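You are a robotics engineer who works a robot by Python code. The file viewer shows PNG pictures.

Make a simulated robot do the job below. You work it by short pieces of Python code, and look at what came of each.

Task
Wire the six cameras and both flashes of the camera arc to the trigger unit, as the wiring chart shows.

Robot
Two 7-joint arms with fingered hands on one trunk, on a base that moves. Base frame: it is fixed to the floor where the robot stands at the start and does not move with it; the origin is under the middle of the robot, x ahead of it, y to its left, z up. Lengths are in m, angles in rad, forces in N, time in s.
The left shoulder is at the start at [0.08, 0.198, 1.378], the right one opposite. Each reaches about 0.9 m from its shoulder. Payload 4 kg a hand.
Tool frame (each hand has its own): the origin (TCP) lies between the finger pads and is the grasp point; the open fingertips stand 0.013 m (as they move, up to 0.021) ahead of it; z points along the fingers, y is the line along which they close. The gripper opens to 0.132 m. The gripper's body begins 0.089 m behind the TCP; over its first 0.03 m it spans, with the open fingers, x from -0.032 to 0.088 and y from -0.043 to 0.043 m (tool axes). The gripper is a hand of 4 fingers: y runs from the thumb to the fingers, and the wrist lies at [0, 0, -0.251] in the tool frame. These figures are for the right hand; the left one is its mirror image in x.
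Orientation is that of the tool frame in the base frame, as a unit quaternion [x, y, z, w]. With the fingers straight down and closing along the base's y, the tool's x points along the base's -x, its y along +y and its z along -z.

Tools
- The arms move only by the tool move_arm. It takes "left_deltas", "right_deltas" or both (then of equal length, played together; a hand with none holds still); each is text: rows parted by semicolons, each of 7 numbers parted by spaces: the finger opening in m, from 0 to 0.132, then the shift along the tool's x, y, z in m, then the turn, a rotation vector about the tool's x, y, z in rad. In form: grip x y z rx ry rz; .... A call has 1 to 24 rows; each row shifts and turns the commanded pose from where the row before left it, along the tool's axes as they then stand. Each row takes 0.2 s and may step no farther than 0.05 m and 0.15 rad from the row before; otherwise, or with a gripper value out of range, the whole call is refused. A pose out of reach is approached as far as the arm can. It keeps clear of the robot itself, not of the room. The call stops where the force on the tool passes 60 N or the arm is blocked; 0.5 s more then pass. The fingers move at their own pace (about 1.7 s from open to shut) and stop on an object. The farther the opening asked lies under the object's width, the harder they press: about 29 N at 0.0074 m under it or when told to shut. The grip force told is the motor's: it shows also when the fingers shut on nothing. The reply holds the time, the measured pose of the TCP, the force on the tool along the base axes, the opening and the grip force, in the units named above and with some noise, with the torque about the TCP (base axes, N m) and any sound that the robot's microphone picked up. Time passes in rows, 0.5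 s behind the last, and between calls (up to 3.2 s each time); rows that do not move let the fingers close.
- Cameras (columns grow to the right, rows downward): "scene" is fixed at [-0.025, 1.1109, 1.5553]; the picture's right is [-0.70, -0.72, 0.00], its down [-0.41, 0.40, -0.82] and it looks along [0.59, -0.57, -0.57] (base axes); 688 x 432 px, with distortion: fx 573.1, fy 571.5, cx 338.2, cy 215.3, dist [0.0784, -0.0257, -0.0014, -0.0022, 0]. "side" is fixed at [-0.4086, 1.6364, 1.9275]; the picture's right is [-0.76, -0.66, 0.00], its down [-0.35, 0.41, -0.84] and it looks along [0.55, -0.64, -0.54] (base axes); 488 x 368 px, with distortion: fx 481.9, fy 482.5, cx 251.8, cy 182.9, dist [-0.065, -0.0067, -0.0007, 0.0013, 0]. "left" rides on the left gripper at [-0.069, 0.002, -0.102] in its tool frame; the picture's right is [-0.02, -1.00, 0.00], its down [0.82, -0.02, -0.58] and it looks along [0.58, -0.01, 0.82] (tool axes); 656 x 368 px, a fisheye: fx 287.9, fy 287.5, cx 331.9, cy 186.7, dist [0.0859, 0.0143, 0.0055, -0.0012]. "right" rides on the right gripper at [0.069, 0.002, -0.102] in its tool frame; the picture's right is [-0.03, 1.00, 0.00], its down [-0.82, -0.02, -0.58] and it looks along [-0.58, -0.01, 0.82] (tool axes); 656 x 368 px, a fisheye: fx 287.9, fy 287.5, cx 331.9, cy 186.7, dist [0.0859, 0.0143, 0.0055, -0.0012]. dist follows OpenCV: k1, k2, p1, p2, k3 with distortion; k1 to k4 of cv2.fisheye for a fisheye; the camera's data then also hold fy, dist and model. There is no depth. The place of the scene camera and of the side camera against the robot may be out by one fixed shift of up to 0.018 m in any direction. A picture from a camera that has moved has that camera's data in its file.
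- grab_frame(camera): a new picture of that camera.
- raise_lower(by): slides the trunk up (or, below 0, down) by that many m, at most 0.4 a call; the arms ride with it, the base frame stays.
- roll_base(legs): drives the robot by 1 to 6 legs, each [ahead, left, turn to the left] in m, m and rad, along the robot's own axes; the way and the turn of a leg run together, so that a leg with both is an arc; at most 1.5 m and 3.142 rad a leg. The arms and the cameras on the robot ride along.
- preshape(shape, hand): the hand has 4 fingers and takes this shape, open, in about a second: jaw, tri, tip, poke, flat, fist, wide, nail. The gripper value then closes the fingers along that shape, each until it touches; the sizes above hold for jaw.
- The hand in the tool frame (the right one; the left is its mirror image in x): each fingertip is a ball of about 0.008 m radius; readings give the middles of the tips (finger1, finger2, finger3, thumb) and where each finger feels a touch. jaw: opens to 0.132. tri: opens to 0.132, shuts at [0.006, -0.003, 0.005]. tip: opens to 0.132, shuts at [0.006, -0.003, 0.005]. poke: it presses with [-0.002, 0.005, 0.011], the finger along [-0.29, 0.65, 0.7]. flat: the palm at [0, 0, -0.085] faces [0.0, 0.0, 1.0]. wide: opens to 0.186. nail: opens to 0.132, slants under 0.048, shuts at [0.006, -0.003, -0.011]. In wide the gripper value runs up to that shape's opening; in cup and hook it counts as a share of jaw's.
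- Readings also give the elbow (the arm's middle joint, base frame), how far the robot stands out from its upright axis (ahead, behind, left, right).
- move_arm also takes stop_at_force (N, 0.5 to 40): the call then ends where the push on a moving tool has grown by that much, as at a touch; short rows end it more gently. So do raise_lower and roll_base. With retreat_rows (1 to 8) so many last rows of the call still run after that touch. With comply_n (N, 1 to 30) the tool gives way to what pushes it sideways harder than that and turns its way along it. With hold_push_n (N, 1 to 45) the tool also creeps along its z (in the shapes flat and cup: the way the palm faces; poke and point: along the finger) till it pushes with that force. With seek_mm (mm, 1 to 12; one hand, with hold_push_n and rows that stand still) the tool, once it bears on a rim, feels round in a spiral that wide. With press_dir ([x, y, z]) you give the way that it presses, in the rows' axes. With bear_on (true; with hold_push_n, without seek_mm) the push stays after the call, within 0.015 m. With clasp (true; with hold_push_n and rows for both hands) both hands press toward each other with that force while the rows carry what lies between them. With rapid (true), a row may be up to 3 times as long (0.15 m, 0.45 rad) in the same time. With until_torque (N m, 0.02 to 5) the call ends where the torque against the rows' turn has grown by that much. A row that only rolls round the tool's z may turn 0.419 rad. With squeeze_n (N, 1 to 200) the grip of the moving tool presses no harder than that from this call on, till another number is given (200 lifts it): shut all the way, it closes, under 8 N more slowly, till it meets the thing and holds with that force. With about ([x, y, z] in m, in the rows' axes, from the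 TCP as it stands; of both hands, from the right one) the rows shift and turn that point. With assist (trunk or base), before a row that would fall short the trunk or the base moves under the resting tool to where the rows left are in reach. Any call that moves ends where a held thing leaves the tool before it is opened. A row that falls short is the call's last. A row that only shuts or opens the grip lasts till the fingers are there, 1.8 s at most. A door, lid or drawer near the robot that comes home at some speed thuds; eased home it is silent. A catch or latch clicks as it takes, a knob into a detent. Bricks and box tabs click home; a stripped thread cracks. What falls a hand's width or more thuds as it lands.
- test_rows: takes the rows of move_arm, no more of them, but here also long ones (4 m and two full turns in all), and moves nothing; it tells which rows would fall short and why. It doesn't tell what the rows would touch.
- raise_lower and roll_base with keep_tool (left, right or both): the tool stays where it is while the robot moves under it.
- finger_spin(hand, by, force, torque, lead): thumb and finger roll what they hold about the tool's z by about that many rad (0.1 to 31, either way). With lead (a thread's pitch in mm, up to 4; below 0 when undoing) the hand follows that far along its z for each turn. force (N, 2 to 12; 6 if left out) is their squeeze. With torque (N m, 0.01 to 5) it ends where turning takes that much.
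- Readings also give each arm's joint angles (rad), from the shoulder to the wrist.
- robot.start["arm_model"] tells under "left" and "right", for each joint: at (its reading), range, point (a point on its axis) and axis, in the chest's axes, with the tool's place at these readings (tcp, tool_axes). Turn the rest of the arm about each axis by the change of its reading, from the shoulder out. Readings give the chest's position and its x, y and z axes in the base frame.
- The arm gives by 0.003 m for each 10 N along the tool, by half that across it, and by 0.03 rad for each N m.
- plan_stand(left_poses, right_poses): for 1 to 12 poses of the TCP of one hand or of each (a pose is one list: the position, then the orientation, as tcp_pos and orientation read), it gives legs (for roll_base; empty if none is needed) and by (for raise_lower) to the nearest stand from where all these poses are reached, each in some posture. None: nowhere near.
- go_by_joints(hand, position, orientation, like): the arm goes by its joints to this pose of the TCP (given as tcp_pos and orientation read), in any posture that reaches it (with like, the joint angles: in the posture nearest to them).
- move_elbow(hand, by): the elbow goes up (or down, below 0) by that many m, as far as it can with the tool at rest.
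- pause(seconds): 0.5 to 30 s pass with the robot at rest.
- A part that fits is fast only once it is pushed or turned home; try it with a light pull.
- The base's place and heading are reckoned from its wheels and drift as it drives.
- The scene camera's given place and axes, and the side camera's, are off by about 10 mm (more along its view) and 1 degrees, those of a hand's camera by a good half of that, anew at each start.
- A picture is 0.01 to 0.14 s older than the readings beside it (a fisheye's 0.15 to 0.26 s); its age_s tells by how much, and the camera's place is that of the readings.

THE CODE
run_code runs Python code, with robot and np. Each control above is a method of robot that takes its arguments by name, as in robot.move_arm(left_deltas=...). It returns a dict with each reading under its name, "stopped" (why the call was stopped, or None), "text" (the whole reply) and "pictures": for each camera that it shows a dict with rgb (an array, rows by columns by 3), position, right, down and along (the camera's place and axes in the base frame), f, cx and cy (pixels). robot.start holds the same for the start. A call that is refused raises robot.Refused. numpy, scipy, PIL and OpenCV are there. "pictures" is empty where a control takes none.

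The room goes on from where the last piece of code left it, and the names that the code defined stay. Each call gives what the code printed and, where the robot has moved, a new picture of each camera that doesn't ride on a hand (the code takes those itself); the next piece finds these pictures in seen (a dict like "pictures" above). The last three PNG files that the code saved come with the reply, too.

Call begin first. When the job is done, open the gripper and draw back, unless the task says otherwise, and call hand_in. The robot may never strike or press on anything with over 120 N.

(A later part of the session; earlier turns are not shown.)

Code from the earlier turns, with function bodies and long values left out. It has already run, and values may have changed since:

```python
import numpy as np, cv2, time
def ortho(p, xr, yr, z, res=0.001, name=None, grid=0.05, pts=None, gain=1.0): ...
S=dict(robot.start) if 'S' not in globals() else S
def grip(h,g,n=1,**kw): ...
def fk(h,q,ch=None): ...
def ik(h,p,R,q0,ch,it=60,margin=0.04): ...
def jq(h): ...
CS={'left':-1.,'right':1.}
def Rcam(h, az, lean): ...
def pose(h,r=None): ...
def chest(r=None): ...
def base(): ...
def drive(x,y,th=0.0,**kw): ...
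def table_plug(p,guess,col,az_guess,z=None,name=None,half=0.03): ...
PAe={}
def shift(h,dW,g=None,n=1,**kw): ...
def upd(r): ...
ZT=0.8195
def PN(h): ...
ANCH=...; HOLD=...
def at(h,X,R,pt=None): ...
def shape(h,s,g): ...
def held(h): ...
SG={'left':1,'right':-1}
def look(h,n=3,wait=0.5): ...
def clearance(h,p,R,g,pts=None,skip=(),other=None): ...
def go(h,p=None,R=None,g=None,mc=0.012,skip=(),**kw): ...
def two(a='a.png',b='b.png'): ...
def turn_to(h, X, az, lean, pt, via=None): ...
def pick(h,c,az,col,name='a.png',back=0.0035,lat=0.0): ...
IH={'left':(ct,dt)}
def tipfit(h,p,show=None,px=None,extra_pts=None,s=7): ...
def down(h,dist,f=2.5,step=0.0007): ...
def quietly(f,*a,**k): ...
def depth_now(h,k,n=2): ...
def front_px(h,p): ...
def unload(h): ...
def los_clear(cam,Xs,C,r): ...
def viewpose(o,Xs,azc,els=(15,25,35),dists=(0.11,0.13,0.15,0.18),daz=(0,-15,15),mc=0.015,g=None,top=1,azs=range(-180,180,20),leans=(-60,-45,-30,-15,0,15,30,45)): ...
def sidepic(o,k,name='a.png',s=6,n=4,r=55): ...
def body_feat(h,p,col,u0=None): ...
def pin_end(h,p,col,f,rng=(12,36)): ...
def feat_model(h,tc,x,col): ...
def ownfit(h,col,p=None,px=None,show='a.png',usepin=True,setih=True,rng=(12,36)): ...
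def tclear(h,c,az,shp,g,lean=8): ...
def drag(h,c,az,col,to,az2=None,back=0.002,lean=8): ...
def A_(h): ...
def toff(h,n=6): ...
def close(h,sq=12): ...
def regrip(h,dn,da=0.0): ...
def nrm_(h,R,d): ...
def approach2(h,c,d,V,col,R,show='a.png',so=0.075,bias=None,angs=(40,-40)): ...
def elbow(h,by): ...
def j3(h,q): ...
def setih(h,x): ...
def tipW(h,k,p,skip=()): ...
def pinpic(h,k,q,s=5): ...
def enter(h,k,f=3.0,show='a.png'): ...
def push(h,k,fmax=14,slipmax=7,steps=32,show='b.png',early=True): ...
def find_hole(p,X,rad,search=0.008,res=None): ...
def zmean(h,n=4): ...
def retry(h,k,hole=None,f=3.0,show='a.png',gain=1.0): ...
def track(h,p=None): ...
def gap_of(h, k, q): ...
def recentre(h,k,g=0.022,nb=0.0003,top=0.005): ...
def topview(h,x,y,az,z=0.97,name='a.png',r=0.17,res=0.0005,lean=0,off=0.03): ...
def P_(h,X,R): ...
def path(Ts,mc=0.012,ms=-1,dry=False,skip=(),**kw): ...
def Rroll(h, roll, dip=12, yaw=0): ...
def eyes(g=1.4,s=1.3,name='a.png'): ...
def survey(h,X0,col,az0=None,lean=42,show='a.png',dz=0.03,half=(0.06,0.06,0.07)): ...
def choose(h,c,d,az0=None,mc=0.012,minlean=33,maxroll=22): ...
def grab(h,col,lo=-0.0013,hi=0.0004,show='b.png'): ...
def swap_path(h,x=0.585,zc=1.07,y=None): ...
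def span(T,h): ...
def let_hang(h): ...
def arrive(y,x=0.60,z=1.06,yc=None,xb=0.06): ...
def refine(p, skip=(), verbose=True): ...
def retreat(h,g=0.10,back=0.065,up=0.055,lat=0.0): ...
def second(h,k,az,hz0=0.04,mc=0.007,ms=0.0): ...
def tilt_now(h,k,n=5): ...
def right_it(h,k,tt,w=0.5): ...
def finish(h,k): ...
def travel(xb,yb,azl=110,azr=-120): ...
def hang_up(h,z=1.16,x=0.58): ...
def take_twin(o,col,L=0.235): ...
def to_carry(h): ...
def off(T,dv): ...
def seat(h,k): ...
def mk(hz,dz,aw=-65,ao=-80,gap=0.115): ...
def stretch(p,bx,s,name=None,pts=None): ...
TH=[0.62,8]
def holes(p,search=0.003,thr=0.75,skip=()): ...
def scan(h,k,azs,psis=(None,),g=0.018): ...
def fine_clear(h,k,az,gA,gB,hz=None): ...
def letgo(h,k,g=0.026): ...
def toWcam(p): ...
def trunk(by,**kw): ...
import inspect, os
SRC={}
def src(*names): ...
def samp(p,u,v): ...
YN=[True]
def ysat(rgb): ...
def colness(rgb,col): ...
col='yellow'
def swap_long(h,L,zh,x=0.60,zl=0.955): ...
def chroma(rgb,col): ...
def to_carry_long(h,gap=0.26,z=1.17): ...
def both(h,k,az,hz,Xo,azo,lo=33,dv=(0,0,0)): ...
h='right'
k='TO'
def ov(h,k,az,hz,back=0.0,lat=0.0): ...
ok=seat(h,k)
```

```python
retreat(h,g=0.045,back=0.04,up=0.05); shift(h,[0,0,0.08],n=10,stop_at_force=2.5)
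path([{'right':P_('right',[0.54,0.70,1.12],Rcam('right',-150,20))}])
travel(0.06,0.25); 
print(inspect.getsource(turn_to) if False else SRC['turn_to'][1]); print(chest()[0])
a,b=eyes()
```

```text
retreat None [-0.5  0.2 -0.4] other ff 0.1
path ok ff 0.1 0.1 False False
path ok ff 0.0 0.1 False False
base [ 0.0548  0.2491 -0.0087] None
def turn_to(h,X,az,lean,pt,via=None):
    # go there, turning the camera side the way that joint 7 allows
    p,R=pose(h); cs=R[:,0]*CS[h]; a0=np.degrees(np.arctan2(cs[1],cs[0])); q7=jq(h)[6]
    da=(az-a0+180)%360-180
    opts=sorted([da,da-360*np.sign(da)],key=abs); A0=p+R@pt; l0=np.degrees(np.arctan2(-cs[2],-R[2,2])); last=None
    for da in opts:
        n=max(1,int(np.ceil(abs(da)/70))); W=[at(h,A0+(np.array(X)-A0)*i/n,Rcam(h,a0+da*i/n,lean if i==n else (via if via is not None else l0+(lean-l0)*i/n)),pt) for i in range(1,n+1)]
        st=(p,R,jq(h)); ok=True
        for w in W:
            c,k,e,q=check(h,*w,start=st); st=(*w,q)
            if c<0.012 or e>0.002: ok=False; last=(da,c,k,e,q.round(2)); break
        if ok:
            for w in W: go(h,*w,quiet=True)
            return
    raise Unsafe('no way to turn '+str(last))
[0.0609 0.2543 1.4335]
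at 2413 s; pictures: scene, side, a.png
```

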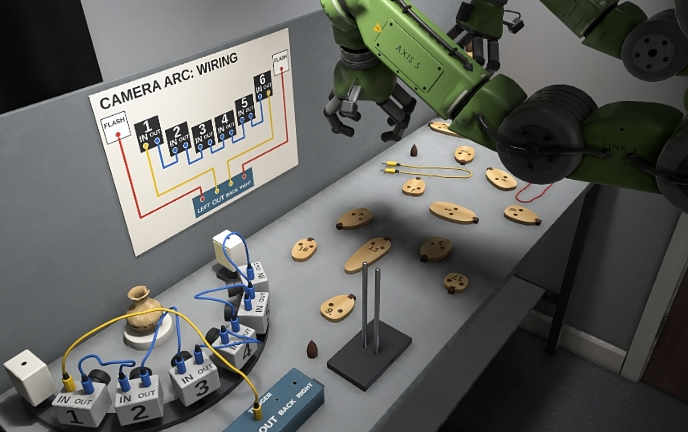

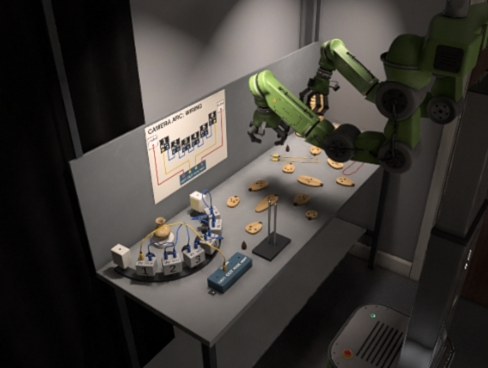

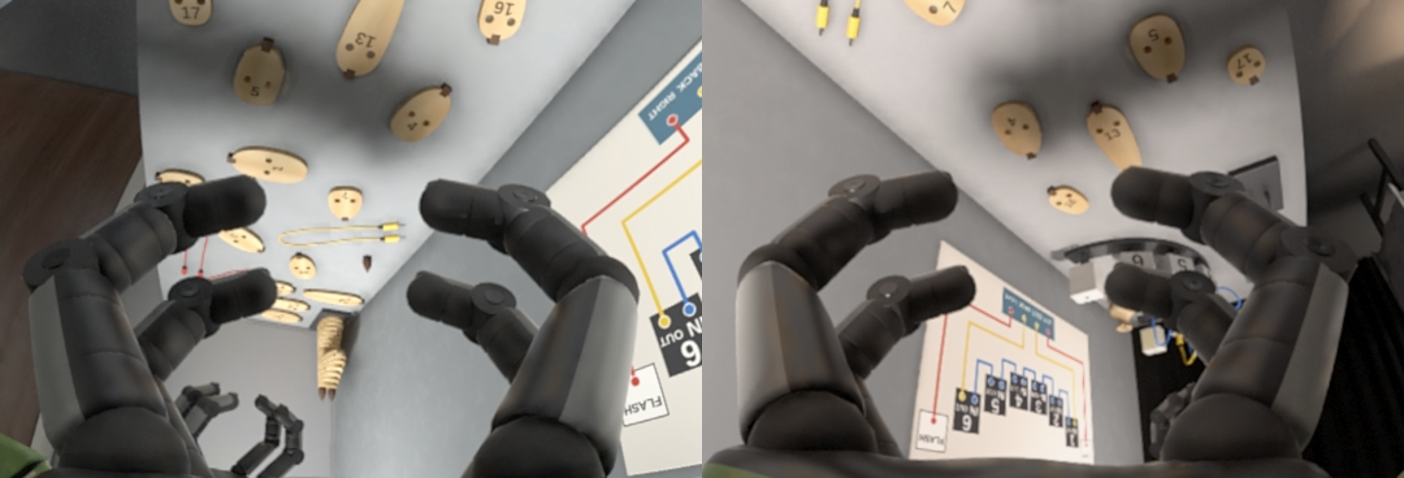

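```python
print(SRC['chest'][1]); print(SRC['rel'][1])
ch=chest(); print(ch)
for dz in (-0.12,-0.16):
  ch2=(ch[0]+[0.07,0,dz],*ch[1:])
  for Xl in ([0.62,0.36,1.25],[0.62,0.40,1.30]):
    p,R=P_('left',Xl,Rcam('left',110,20)); q,e=ik('left',p,R,jq('left'),ch2,it=200); pts=fk('left',q,ch2)[2]; print(dz,Xl,e,clearance('left',p,R,0.045,pts),np.round(pts[3],3))
  for X,az_ in (([0.795,0.035,ZT+0.009],27),([0.795,0.062,ZT+0.009],27),([0.77,0.06,ZT+0.009],40)):
    p,R=P_('right',X,Rcam('right',az_,8)); q=jq('right')
    for a_ in (-120,-150,-180,-210,-240,-270,-300,az_-360):
        p1,R1=P_('right',[0.75,0.05,0.95],Rcam('right',a_,0)); q,e=ik('right',p1,R1,q,ch2,it=100)
    q,e=ik('right',p,R,q,ch2,it=200); print('   ',X,e,q.round(2),clearance('right',p,R,0.024,fk('right',q,ch2)[2],skip=('table',)))
```

```text
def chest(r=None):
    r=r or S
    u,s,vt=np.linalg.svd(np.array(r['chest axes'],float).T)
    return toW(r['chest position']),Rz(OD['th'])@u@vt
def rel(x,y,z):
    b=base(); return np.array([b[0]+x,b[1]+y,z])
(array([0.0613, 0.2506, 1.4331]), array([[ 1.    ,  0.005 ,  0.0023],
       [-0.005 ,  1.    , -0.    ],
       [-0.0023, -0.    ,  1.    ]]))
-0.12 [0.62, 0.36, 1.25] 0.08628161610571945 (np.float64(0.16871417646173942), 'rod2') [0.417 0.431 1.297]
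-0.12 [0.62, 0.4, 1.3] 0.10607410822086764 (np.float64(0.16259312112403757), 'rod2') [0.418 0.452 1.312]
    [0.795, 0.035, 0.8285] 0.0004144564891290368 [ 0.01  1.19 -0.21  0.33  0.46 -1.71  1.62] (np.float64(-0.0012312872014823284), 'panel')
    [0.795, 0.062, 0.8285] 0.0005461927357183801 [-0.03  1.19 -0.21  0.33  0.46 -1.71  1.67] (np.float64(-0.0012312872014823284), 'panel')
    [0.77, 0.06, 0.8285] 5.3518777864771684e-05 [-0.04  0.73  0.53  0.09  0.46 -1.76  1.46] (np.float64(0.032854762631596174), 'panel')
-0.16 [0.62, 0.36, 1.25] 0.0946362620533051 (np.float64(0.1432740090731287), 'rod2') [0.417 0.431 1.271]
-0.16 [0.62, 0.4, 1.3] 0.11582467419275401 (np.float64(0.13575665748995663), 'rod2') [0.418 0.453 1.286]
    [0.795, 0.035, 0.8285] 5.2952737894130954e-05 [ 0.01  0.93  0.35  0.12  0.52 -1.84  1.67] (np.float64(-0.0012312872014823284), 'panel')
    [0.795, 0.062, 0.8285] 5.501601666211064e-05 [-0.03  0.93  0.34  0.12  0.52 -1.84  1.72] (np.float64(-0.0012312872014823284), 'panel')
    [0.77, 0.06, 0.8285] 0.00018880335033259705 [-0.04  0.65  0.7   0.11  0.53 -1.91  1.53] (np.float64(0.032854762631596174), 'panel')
at 2413 s; pictures: none, as the robot has not moved
```

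```python
drive(0.13,0.20)
path([{'left':P_('left',[0.64,0.36,1.12],Rcam('left',110,20)),'right':P_('right',[0.68,0.05,1.08],Rcam('right',-150,15))}])
trunk(-0.13,keep_tool='both'); print(clearance('left',*pose('left'),0.045,fk('left',jq('left'),chest())[2]))
h='right'; o='left'; YN[0]=True
a=topview(h,0.77,0.03,207,z=0.96,r=0.13,res=0.0003)
```

```text
base [0.1337 0.2068 0.0023] None
path ok ff 0.0 0.0 False False
   >> left hand out of reach, approached as far as the arm can: row 1
chest [0.137 0.203 1.419] None
(np.float64(0.15543403823107993), 'panel')
at 2422 s; pictures: scene, side, a.png
```

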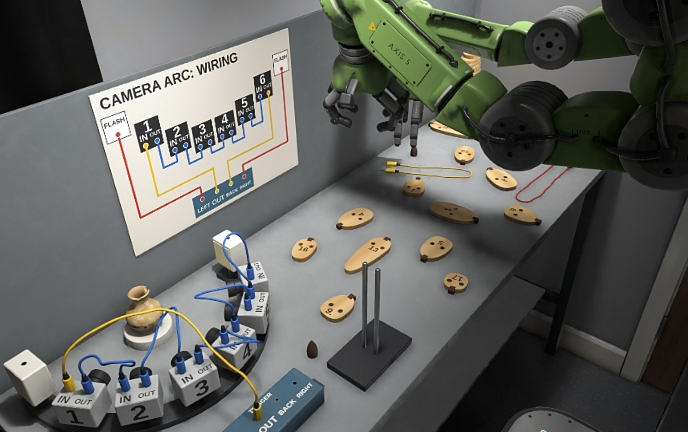

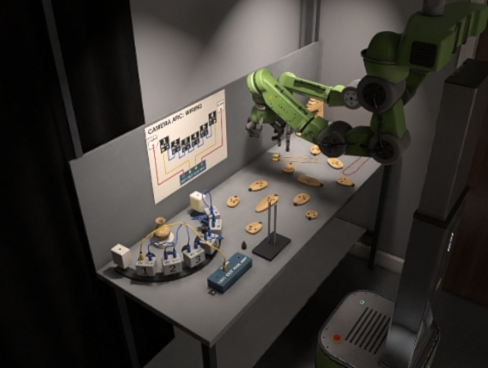

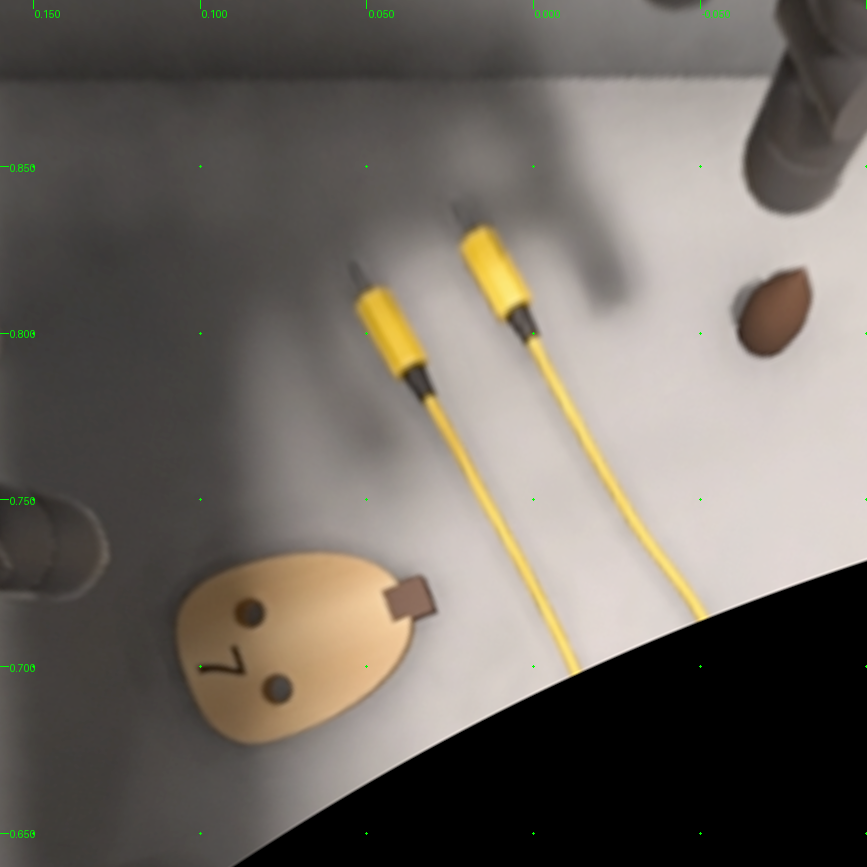

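```python
c1,az1=table_plug(a,(0.80,0.0425),col,207); c2,az2_=table_plug(a,(0.818,0.011),col,207)
path([{'left':P_('left',[0.66,0.38,1.10],Rcam('left',110,20))}])
trunk(-0.12,keep_tool='right'); print(A_('left'),clearance('left',*pose('left'),0.045,fk('left',jq('left'),chest())[2]))
print(tclear(h,c1,az1,'jaw',0.022), tclear(h,[0.80,0.078],230,'jaw',0.022))
for X,az_ in (([0.80,0.078],50),([0.80,0.078],60),([0.795,0.078],55)):
    q=jq('right')
    for a_ in np.linspace(207,az_,5): q,e=ik('right',*P_('right',[0.76,0.07,0.93],Rcam('right',a_,0)),q,chest(),it=100)
    p,R=P_('right',[*X,ZT+0.009],Rcam('right',az_,8)); q,e=ik('right',p,R,q,chest(),it=200); print(X,az_,e,q.round(2),clearance('right',p,R,0.024,fk('right',q,chest())[2],skip=('table',)))
```

```text
plug [0.8006 0.0428] az -149.9 L 0.0261 W 0.0115
plug [0.8183 0.0118] az -150.5 L 0.0264 W 0.0123
path ok ff 0.0 0.1 False False
   >> right hand out of reach, approached as far as the arm can: row 1
chest [0.137 0.204 1.362] None
[0.6605 0.3802 1.029 ] (np.float64(0.1315413533550268), 'panel')
(np.float64(0.0122), 'panel', np.float64(0.0001)) (np.float64(0.0066), 'panel', np.float64(0.0001))
[0.8, 0.078] 50 0.0195769408260154 [-0.14  0.9  -0.08  0.58  0.45 -1.78  1.39] (np.float64(0.01176246183914878), 'panel')
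[0.8, 0.078] 60 0.021403382996355018 [-0.14  1.03 -0.16  0.43  0.38 -1.64  1.17] (np.float64(0.008879226113015193), 'panel')
[0.795, 0.078] 55 0.015409465926473203 [-0.14  1.   -0.15  0.46  0.4  -1.67  1.27] (np.float64(0.016300820514054036), 'panel')
at 2427 s; pictures: scene, side
```

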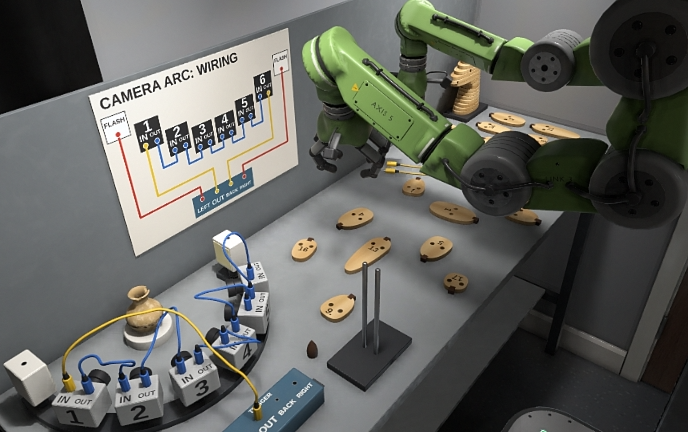

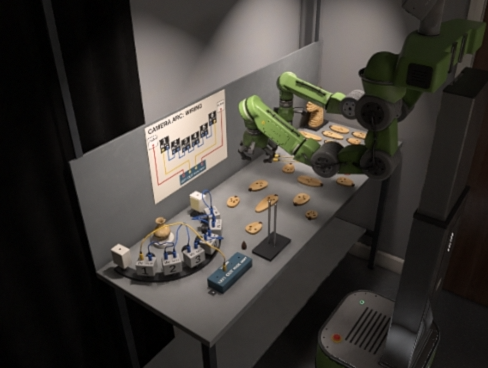

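```python
c1,az1=drag(h,c1,az1%360,col,(0.796,0.076),az2=228)
a=look(h,n=2); ortho(a,(0.66,0.89),(-0.08,0.16),ZT+0.005,0.0003,'a.png',gain=1.3)
```

```text
Traceback (most recent call last):
  File "code252", line 1, in <module>
    c1,az1=drag(h,c1,az1%360,col,(0.796,0.076),az2=228)
           ~~~~^^^^^^^^^^^^^^^^^^^^^^^^^^^^^^^^^^^^^^^^
Unsafe: no way to turn (np.float64(-357.09599685181183), np.float64(0.00851018443360066), 'panel', np.float64(9.866500396614922e-05), array([-0.04,  0.64,  0.83,  0.03,  0.68, -1.93,  2.78]))
at 2431 s; pictures: scene, side
```

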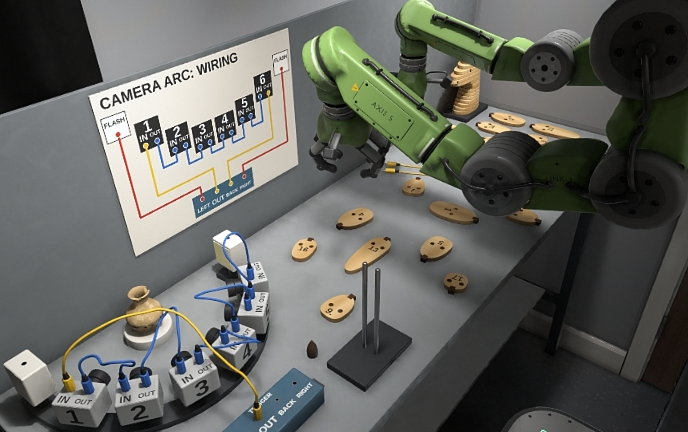

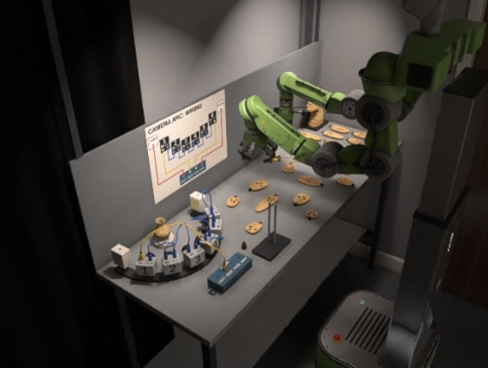

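```python
go(h,*at(h,[0.785,0.035,0.875],Rcam(h,210,8),PAe[h]),quiet=True)
c1,az1=drag(h,c1,az1%360,col,(0.795,0.076),az2=226)
a=look(h,n=2); ortho(a,(0.66,0.89),(-0.08,0.16),ZT+0.005,0.0003,'a.png',gain=1.3)
```

```text
plug [0.8009 0.0444] az -151.5 L 0.0256 W 0.0117
touch at 0.8310 True
held True 2.8
held True
plug [0.7943 0.0752] az -135.6 L 0.0257 W 0.0112
at 2447 s; pictures: scene, side, a.png
```

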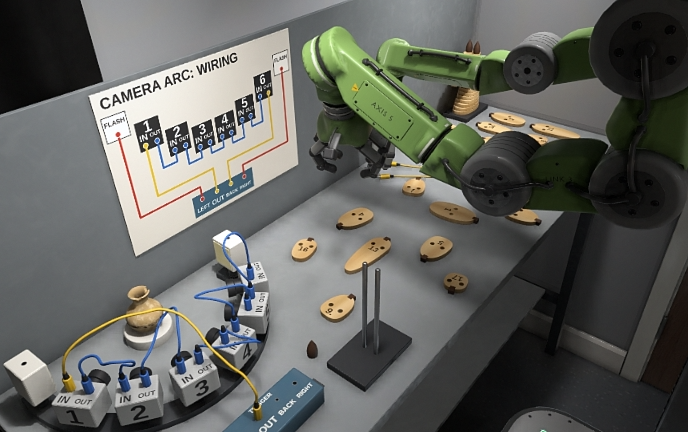

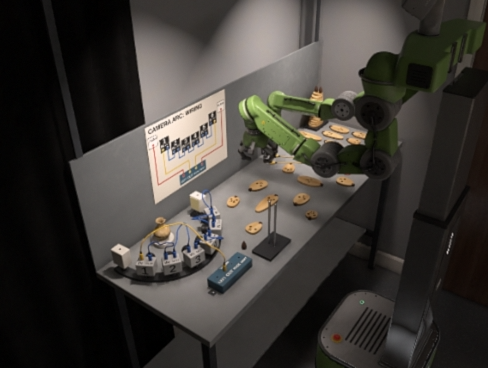

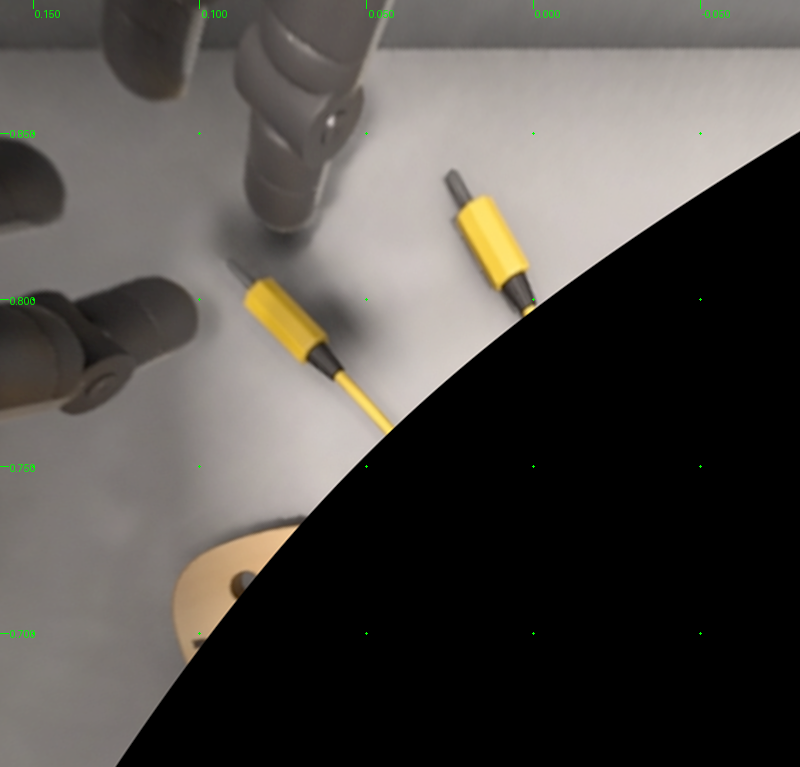

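```python
go(h,*at(h,[0.75,0.07,0.89],Rcam(h,224,8),PAe[h]),quiet=True)
turn_to(h,[0.76,0.07,0.885],44,6,PAe[h])
ch=chest(); ch2=(ch[0]+[0,0,-0.075],*ch[1:]); p,R=pose('left'); print(clearance('left',p+[0,0,-0.075],R,0.045,fk('left',jq('left'),ch2)[2]))
trunk(-0.075,keep_tool='right'); 
p,R=P_('right',[*c1[:2],ZT+0.009],Rcam('right',44,8)); q,e=ik('right',p,R,jq(h),chest(),it=200); print(e,q.round(2),clearance('right',p,R,0.024,fk('right',q,chest())[2],skip=('table',)))
```

```text
(np.float64(0.10655130510091884), 'rod2')
   >> right hand out of reach, approached as far as the arm can: row 1
chest [0.137 0.205 1.295] None
0.00010913713388426778 [-0.13  0.9   0.28  0.21  0.49 -1.81  1.52] (np.float64(0.011910143642282517), 'panel')
at 2458 s; pictures: scene, side
```

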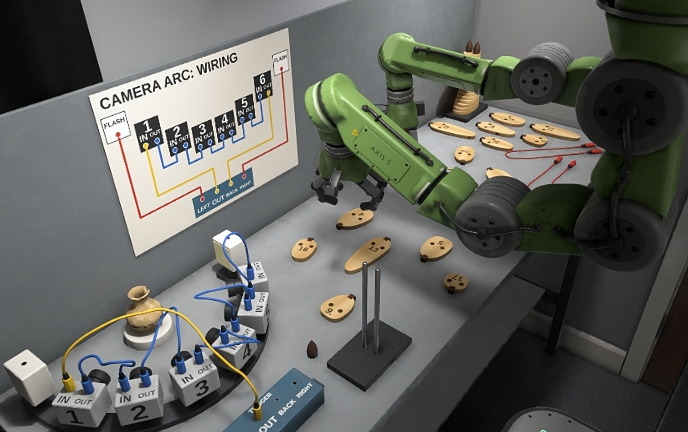

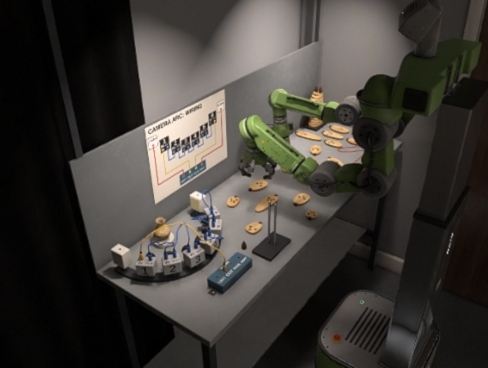

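```python
print(A_(h),pose(h)[1][:,2]); go(h,*at(h,[0.775,0.07,0.865],Rcam(h,44,8),PAe[h]),quiet=True)
shape(h,'nail',0.0236); go(h,*P_(h,[0.785,0.07,0.86],Rcam(h,44,8)),quiet=True,mc=0.008)
pick(h,c1,44.4,col)
```

```text
[0.7611 0.0727 0.9006] [-0.0722 -0.0768 -0.9944]
plug [0.7928 0.0709] az 44.8 L 0.0258 W 0.0113
plug [0.7924 0.0716] az 43.7 L 0.0266 W 0.0116
nails down at 0.8282 [None, None, None, [0.0234, -0.0152, -0.0028]]
held True 11.8 [[0.0184, 0.0055, -0.0112], None, None, [0.0192, -0.0065, -0.0099]]
at 2475 s; pictures: scene, side, a.png
```

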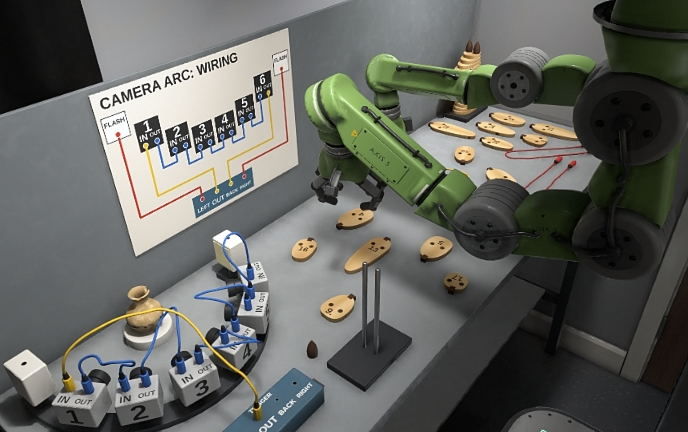

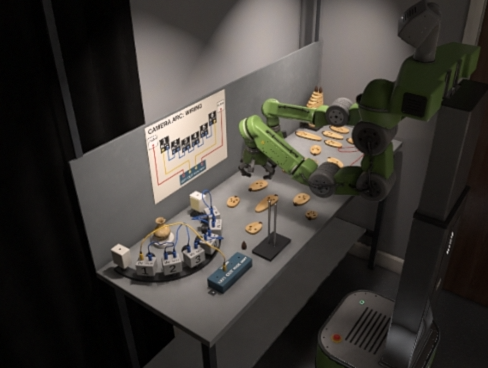

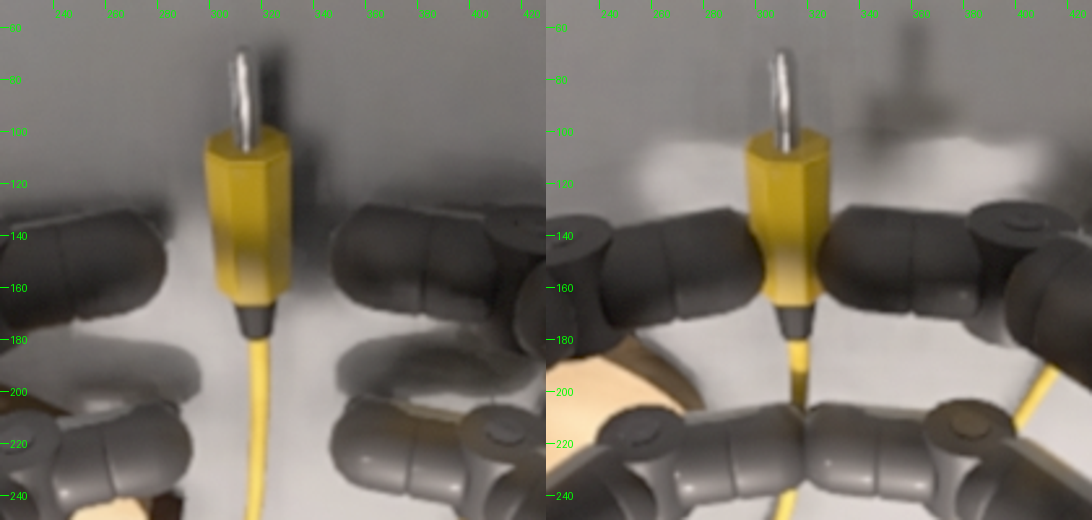

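```python
s=SG[h]; IH[h]=(PN(h)+np.array([CS[h]*0.0035,0,0]),np.array([CS[h]*np.sin(np.radians(98)),0,np.cos(np.radians(98))]))
Ts=[{h:P_(h,[0.775,0.055,0.875],Rcam(h,48,4))},{h:P_(h,[0.75,0.03,0.925],Rcam(h,55,-25))},{h:P_(h,[0.73,0.01,1.0],Rroll(h,0,yaw=-30))}]
path(Ts,dry=True); path(Ts,mc=0.008)
trunk(0.135); a,b=eyes()
```

```text
0 [0.028, 'panel', 0.0001, 9.0] {'right': array([-0.08,  0.5 ,  0.79,  0.38,  0.69, -2.13,  1.55])}
1 [0.0497, 'panel', 0.0, 9.0] {'right': array([ 0.16,  0.  ,  1.14,  0.73,  1.08, -2.05,  1.23])}
2 [0.0779, 'cone2', 0.0, 9.0] {'right': array([ 0.48, -0.11,  1.01,  0.78,  1.95, -1.87,  0.7 ])}
path ok ff 0.1 11.9 False True
chest [0.136 0.203 1.425] None
at 2484 s; pictures: scene, side, a.png
```

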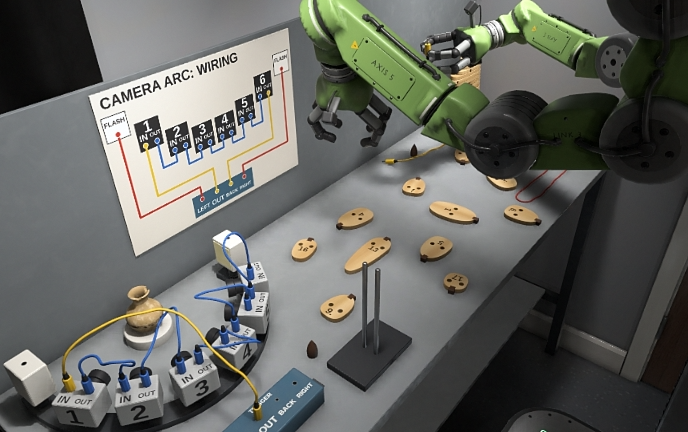

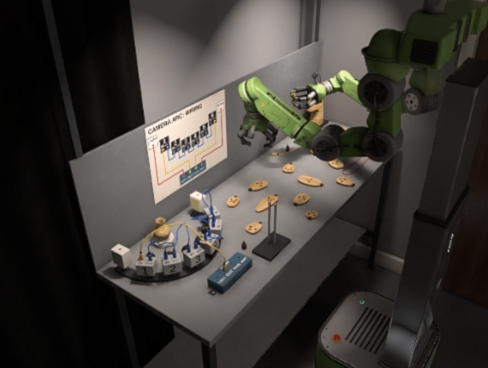

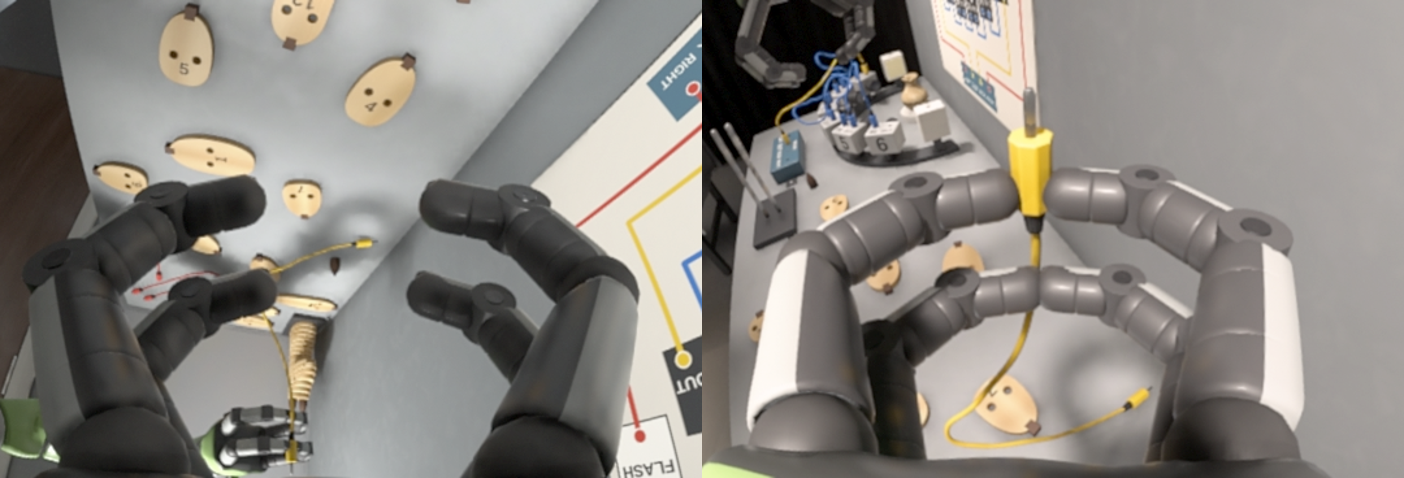

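```python
path([{h:P_(h,[0.755,0.0,1.22],Rroll(h,0,yaw=-30))}],ds=0.012)
path([{h:P_(h,[0.745,0.0,1.31],Rroll(h,0,yaw=-30))}],ds=0.008)
path([{h:P_(h,[0.68,0.13,1.36],Rroll(h,0,yaw=-15))}],ds=0.012)
drive(0.05,0.20)
yb=base()[1]; path([{h:P_(h,[0.60,yb-0.06,1.36],Rroll(h,0,yaw=-10))}],ds=0.012)
upd(robot.pause(seconds=3)); shape(o,'nail',0.03); L=0.42
go(o,*P_(o,A_(h)+[0,-s*0.16,-L+0.075],Rcam(o,-s*95,40)),quiet=True)
c,d,V=survey(o,A_(h)+[0,0,-L],col)
```

```text
path ok ff 0.0 12.0 False True
path ok ff 0.1 11.9 False True
path ok ff 0.0 12.1 False True
base [0.0501 0.1938 0.0013] None
path ok ff 0.1 11.7 False True
found [0.6073 0.1347 0.9388] thick 0.0048 8
[0.6069 0.1346 0.9393] [ 0.0241  0.049  -0.9985] tilt 3 az 64 [0.28, 0.17, 0.27] 3
at 2512 s; pictures: scene, side, a.png
```

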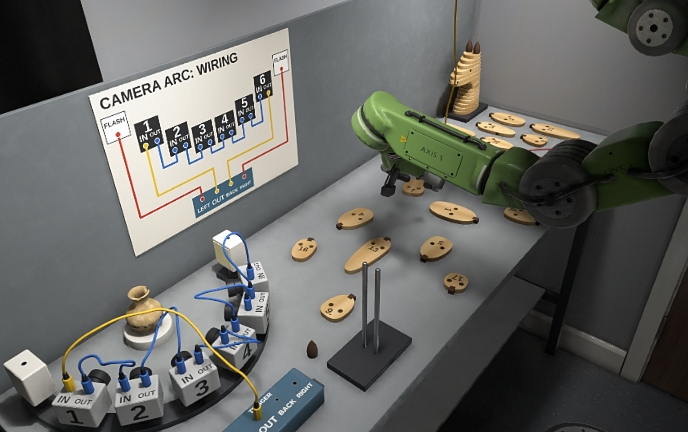

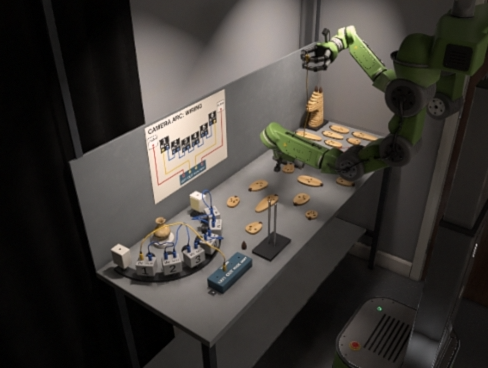

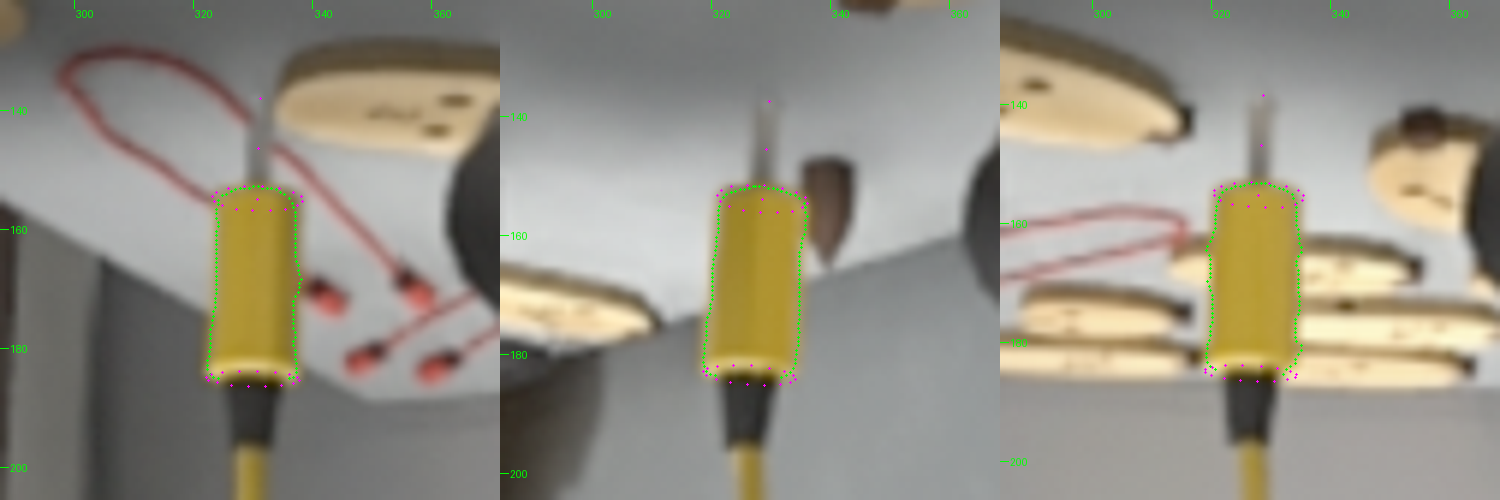

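```python
c,d,n_=approach2(o,c,d,V,col,choose(o,c,d),angs=())
x=grab(o,col); two()
Ts=swap_long(h,0.395,1.36); path(Ts,dry=True); print([round(span(T,h),3) for T in Ts],S['left_finger_force'])
```

```text
grasp da 0 psi 36 lean 33 roll -1 clear 0.116
[0.6074 0.1341 0.9396] [ 0.0205  0.0482 -0.9986] [0.3, 0.18, 0.27, 0.2, 0.19] [[0.8, -0.5, 0.7], [-0.1, -0.0, -0.0], [0.7, -0.0, 0.5], [-0.7, 0.4, -0.6], [0.2, 0.2, -0.3]]
to do: y 0.0001 axial -0.0005 n -0.0000 | psi 36 [0.27]
held True ff 11.8 touch n,x,z mm [-2.1  0.5  4.2]
held True ff 11.9 touch n,x,z mm [-0.5  0.6  1.7]
(body only psi 35.2) left own: psi 34.7 side -0.4 s 5.6 n -0.8 y -1.0 | vf 111.6 vb 169.7 w 27.6 27.7 end [328.   91.2] sc 0.33 res [ 0.3 -0.1 -0.1 -0.2  0.3 -0.2]
0 [0.126, 'table', 0.0, -0.0317] {'right': array([ 0.24, -0.04,  1.3 ,  0.7 ,  2.36, -2.38,  1.25]), 'left': array([-0.09,  0.14,  0.73,  0.95,  1.31, -2.  , -2.33])}
1 [0.0786, 'other', 0.0, 0.099] {'right': array([ 0.26, -0.09,  1.04,  0.73,  2.25, -2.34,  0.75]), 'left': array([ 0.01,  0.24,  0.96,  0.83,  1.67, -2.31, -2.05])}
2 [0.0852, 'other', 0.0001, 0.0994] {'right': array([ 0.24,  0.01,  0.77,  0.79,  2.17, -2.27, -0.03]), 'left': array([ 0.  ,  0.33,  1.  ,  0.76,  1.74, -2.33, -1.97])}
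3 [0.131, 'other', 0.0002, 0.0416] {'right': array([ 0.21,  0.16,  0.47,  0.81,  2.09, -2.17, -0.99]), 'left': array([-0.01,  0.36,  1.04,  0.73,  1.79, -2.35, -1.91])}
4 [0.1155, 'table', 0.0002, 0.0182] {'right': array([ 0.19,  0.29,  0.27,  0.81,  2.05, -2.12, -1.87]), 'left': array([-0.01,  0.34,  1.11,  0.72,  1.84, -2.4 , -1.84])}
5 [0.077, 'table', 0.0002, -0.0007] {'right': array([ 0.18,  0.45,  0.07,  0.73,  2.05, -2.08, -2.78]), 'left': array([-0.01,  0.19,  1.26,  0.78,  1.91, -2.47, -1.73])}
[np.float64(0.243), np.float64(0.14), np.float64(0.206), np.float64(0.274), np.float64(0.308), np.float64(0.33)] 11.9
at 2538 s; pictures: scene, side, a.png
```

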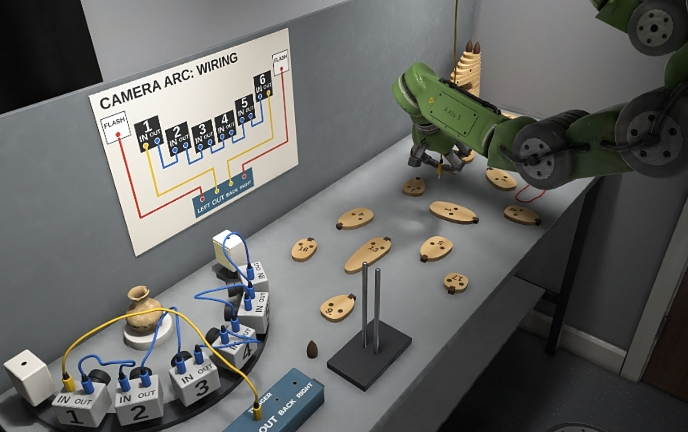

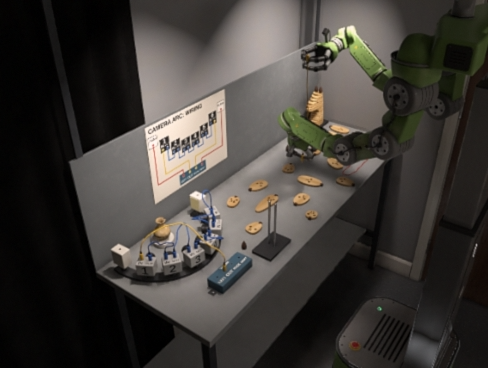

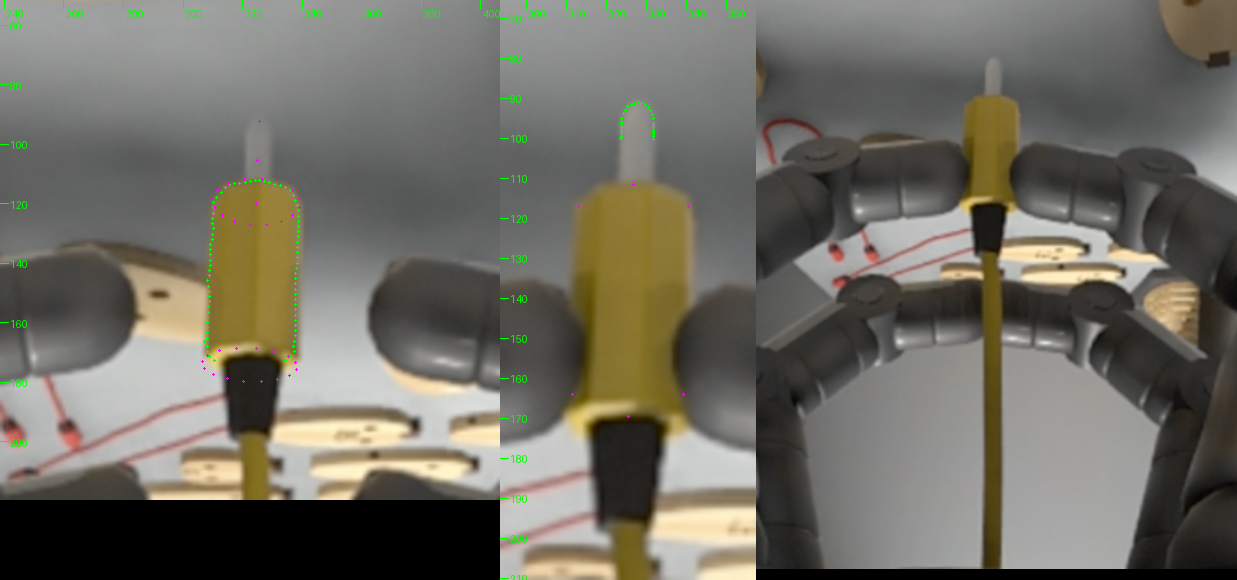

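```python
path(Ts); a,b=eyes(name='b.png')
X=let_hang(h); print(X,A_(o))
c,d,V=survey(h,X+[0.015,-s*0.02,-0.005],col)
```

```text
Traceback (most recent call last):
  File "code259", line 1, in <module>
    path(Ts); a,b=eyes(name='b.png')
    ~~~~^^^^
Unsafe: stopped: stopped in row 10 (right hand): the held thing left the tool; the commanded pose is now the measured one
at 2551 s; pictures: scene, side
```

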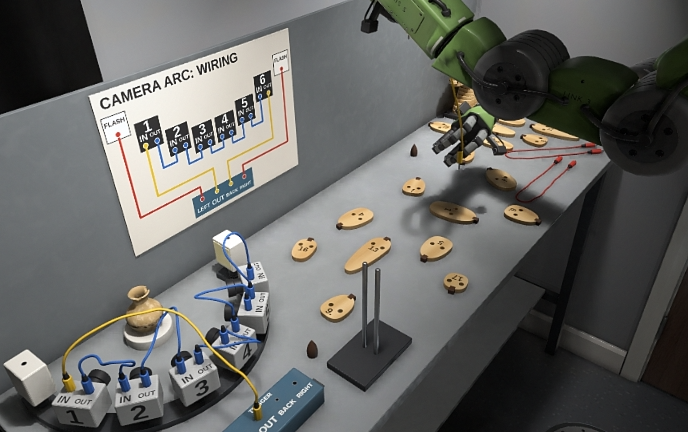

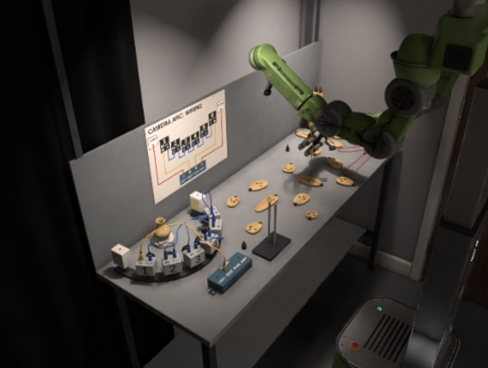

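```python
a,b=eyes(); print(A_('left'),A_('right'),held('left'),held('right'),S['left_finger_force'],S['right_finger_force'],S.get('right_touch'),S.get('left_touch'),S['right_fingertips'])
```

```text
[0.6486 0.2144 1.2596] [0.5696 0.1423 0.9807] True False 5.4 10.9 None [[-0.0175, 0.0043, -0.0096], None, None, [-0.0183, -0.0057, -0.0098]] [[0.0183, 0.0054, -0.012], [-0.0178, 0.0052, -0.0111], [-0.0183, -0.005, -0.0111], [0.019, -0.0058, -0.013]]
at 2555 s; pictures: scene, side, a.png
```

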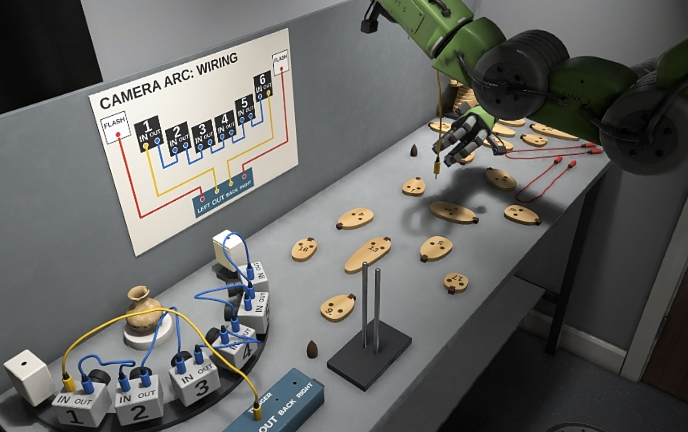

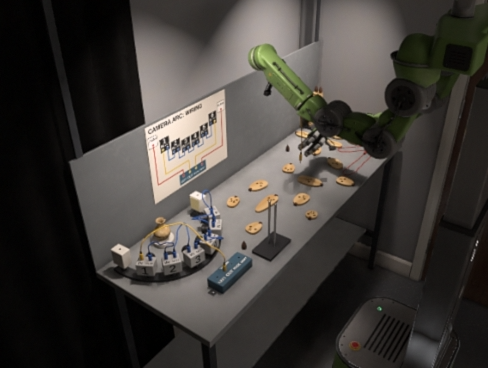

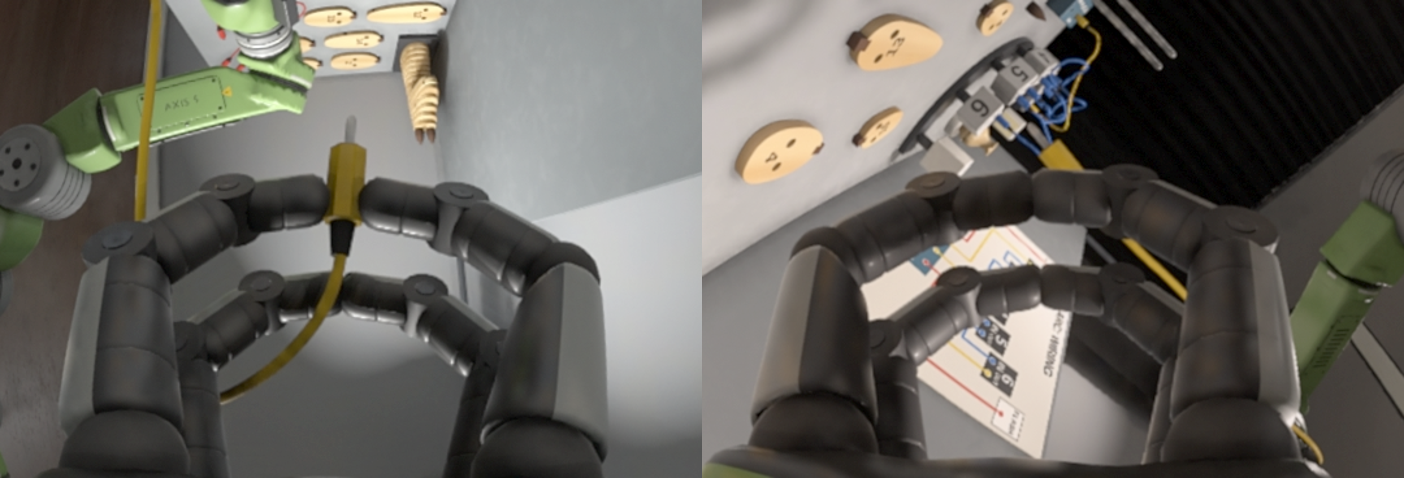

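```python
HOLD[h]=None; grip('left',0.0,n=4,squeeze_n=12); print(S['left_finger_force'],toff('left',2))
p,R=pose(h); go(h,p-R[:,2]*0.06,quiet=True,ds=0.012); grip(h,0.03)
X=np.array([0.60,0.175,0.96])
path([{h:P_(h,X+[-0.02,-0.14,0.04],Rroll(h,180,dip=25))},{h:P_(h,X+[0,SG[h]*0.14,0.03],Rcam(h,SG[h]*92,45))}])
c,d,V=survey(h,X,col)
```

```text
6.0 (np.float64(-0.0007159792088802502), np.float64(-7.499999999999868e-05), np.float64(0.0011500000000000017))
path ok ff 5.6 0.1 True False
found [0.575 0.211 0.977] thick 0.0047 3
[0.5763 0.2105 0.9856] [-0.057   0.1865 -0.9808] tilt 11 az 107 [0.1, 0.11, 0.25] 3
at 2576 s; pictures: scene, side, a.png
```

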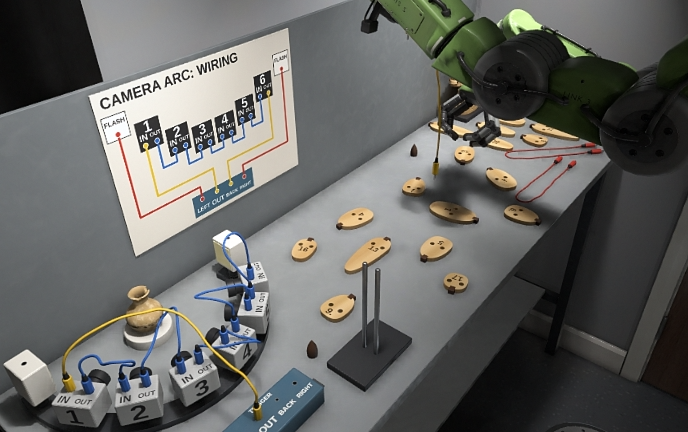

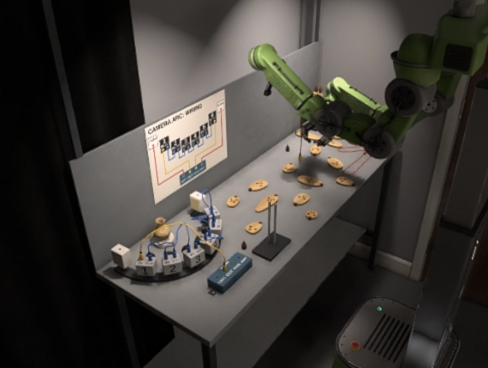

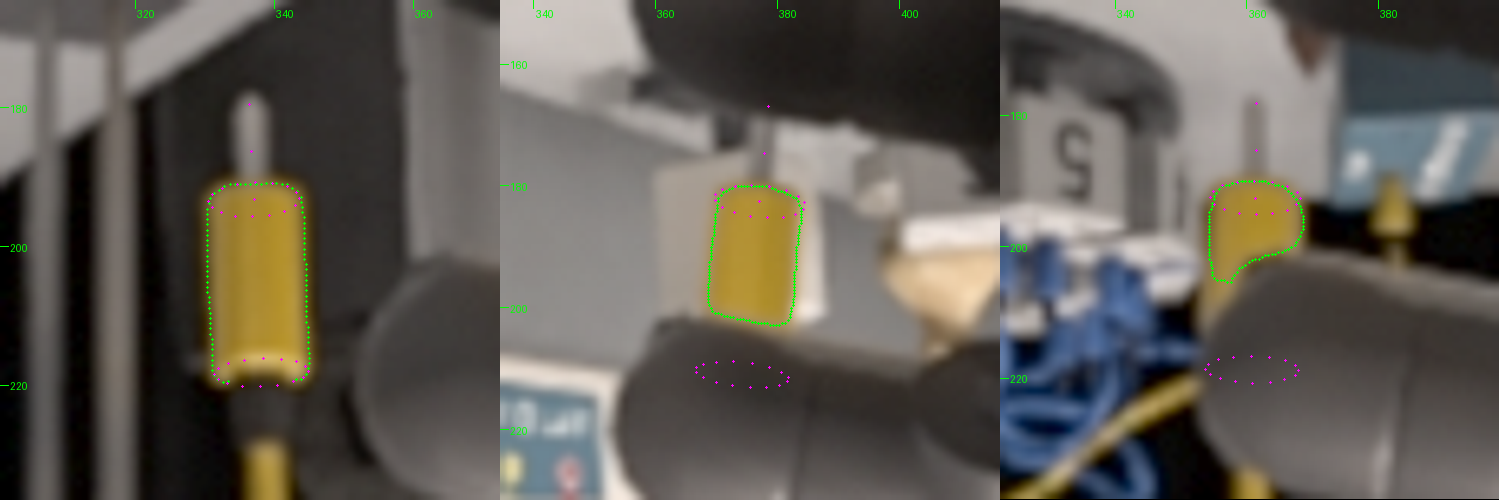

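```python
c,d,n_=approach2(h,c,d,V,col,choose(h,c,d),angs=())
x=grab(h,col); two(); print(S['left_finger_force'],S['right_finger_force'])
```

```text
grasp da 0 psi 33 lean 44 roll 3 clear 0.118
[0.576  0.2105 0.9854] [-0.0643  0.1967 -0.9783] [0.11, 0.12, 0.29, 0.35, 0.25] [[-0.2, -0.2, -0.2], [-0.4, 0.2, 0.0], [0.0, -0.0, -0.1], [0.5, -0.1, -0.7], [0.8, 0.1, 0.8]]
to do: y -0.0000 axial 0.0013 n -0.0008 | psi 33 [0.2]
held True ff 12.3 touch n,x,z mm [-0.4  1.4  2.9]
(body only psi 31.8) right own: psi 34.3 side 0.1 s 4.0 n -0.8 y -1.5 | vf 111.3 vb 167.9 w 26.9 30.8 end [312.1  90.1] sc 0.43 res [-1.7  0.3  0.4  0.3 -0.5  0.4]
5.3 12.3
at 2591 s; pictures: scene, side, a.png
```

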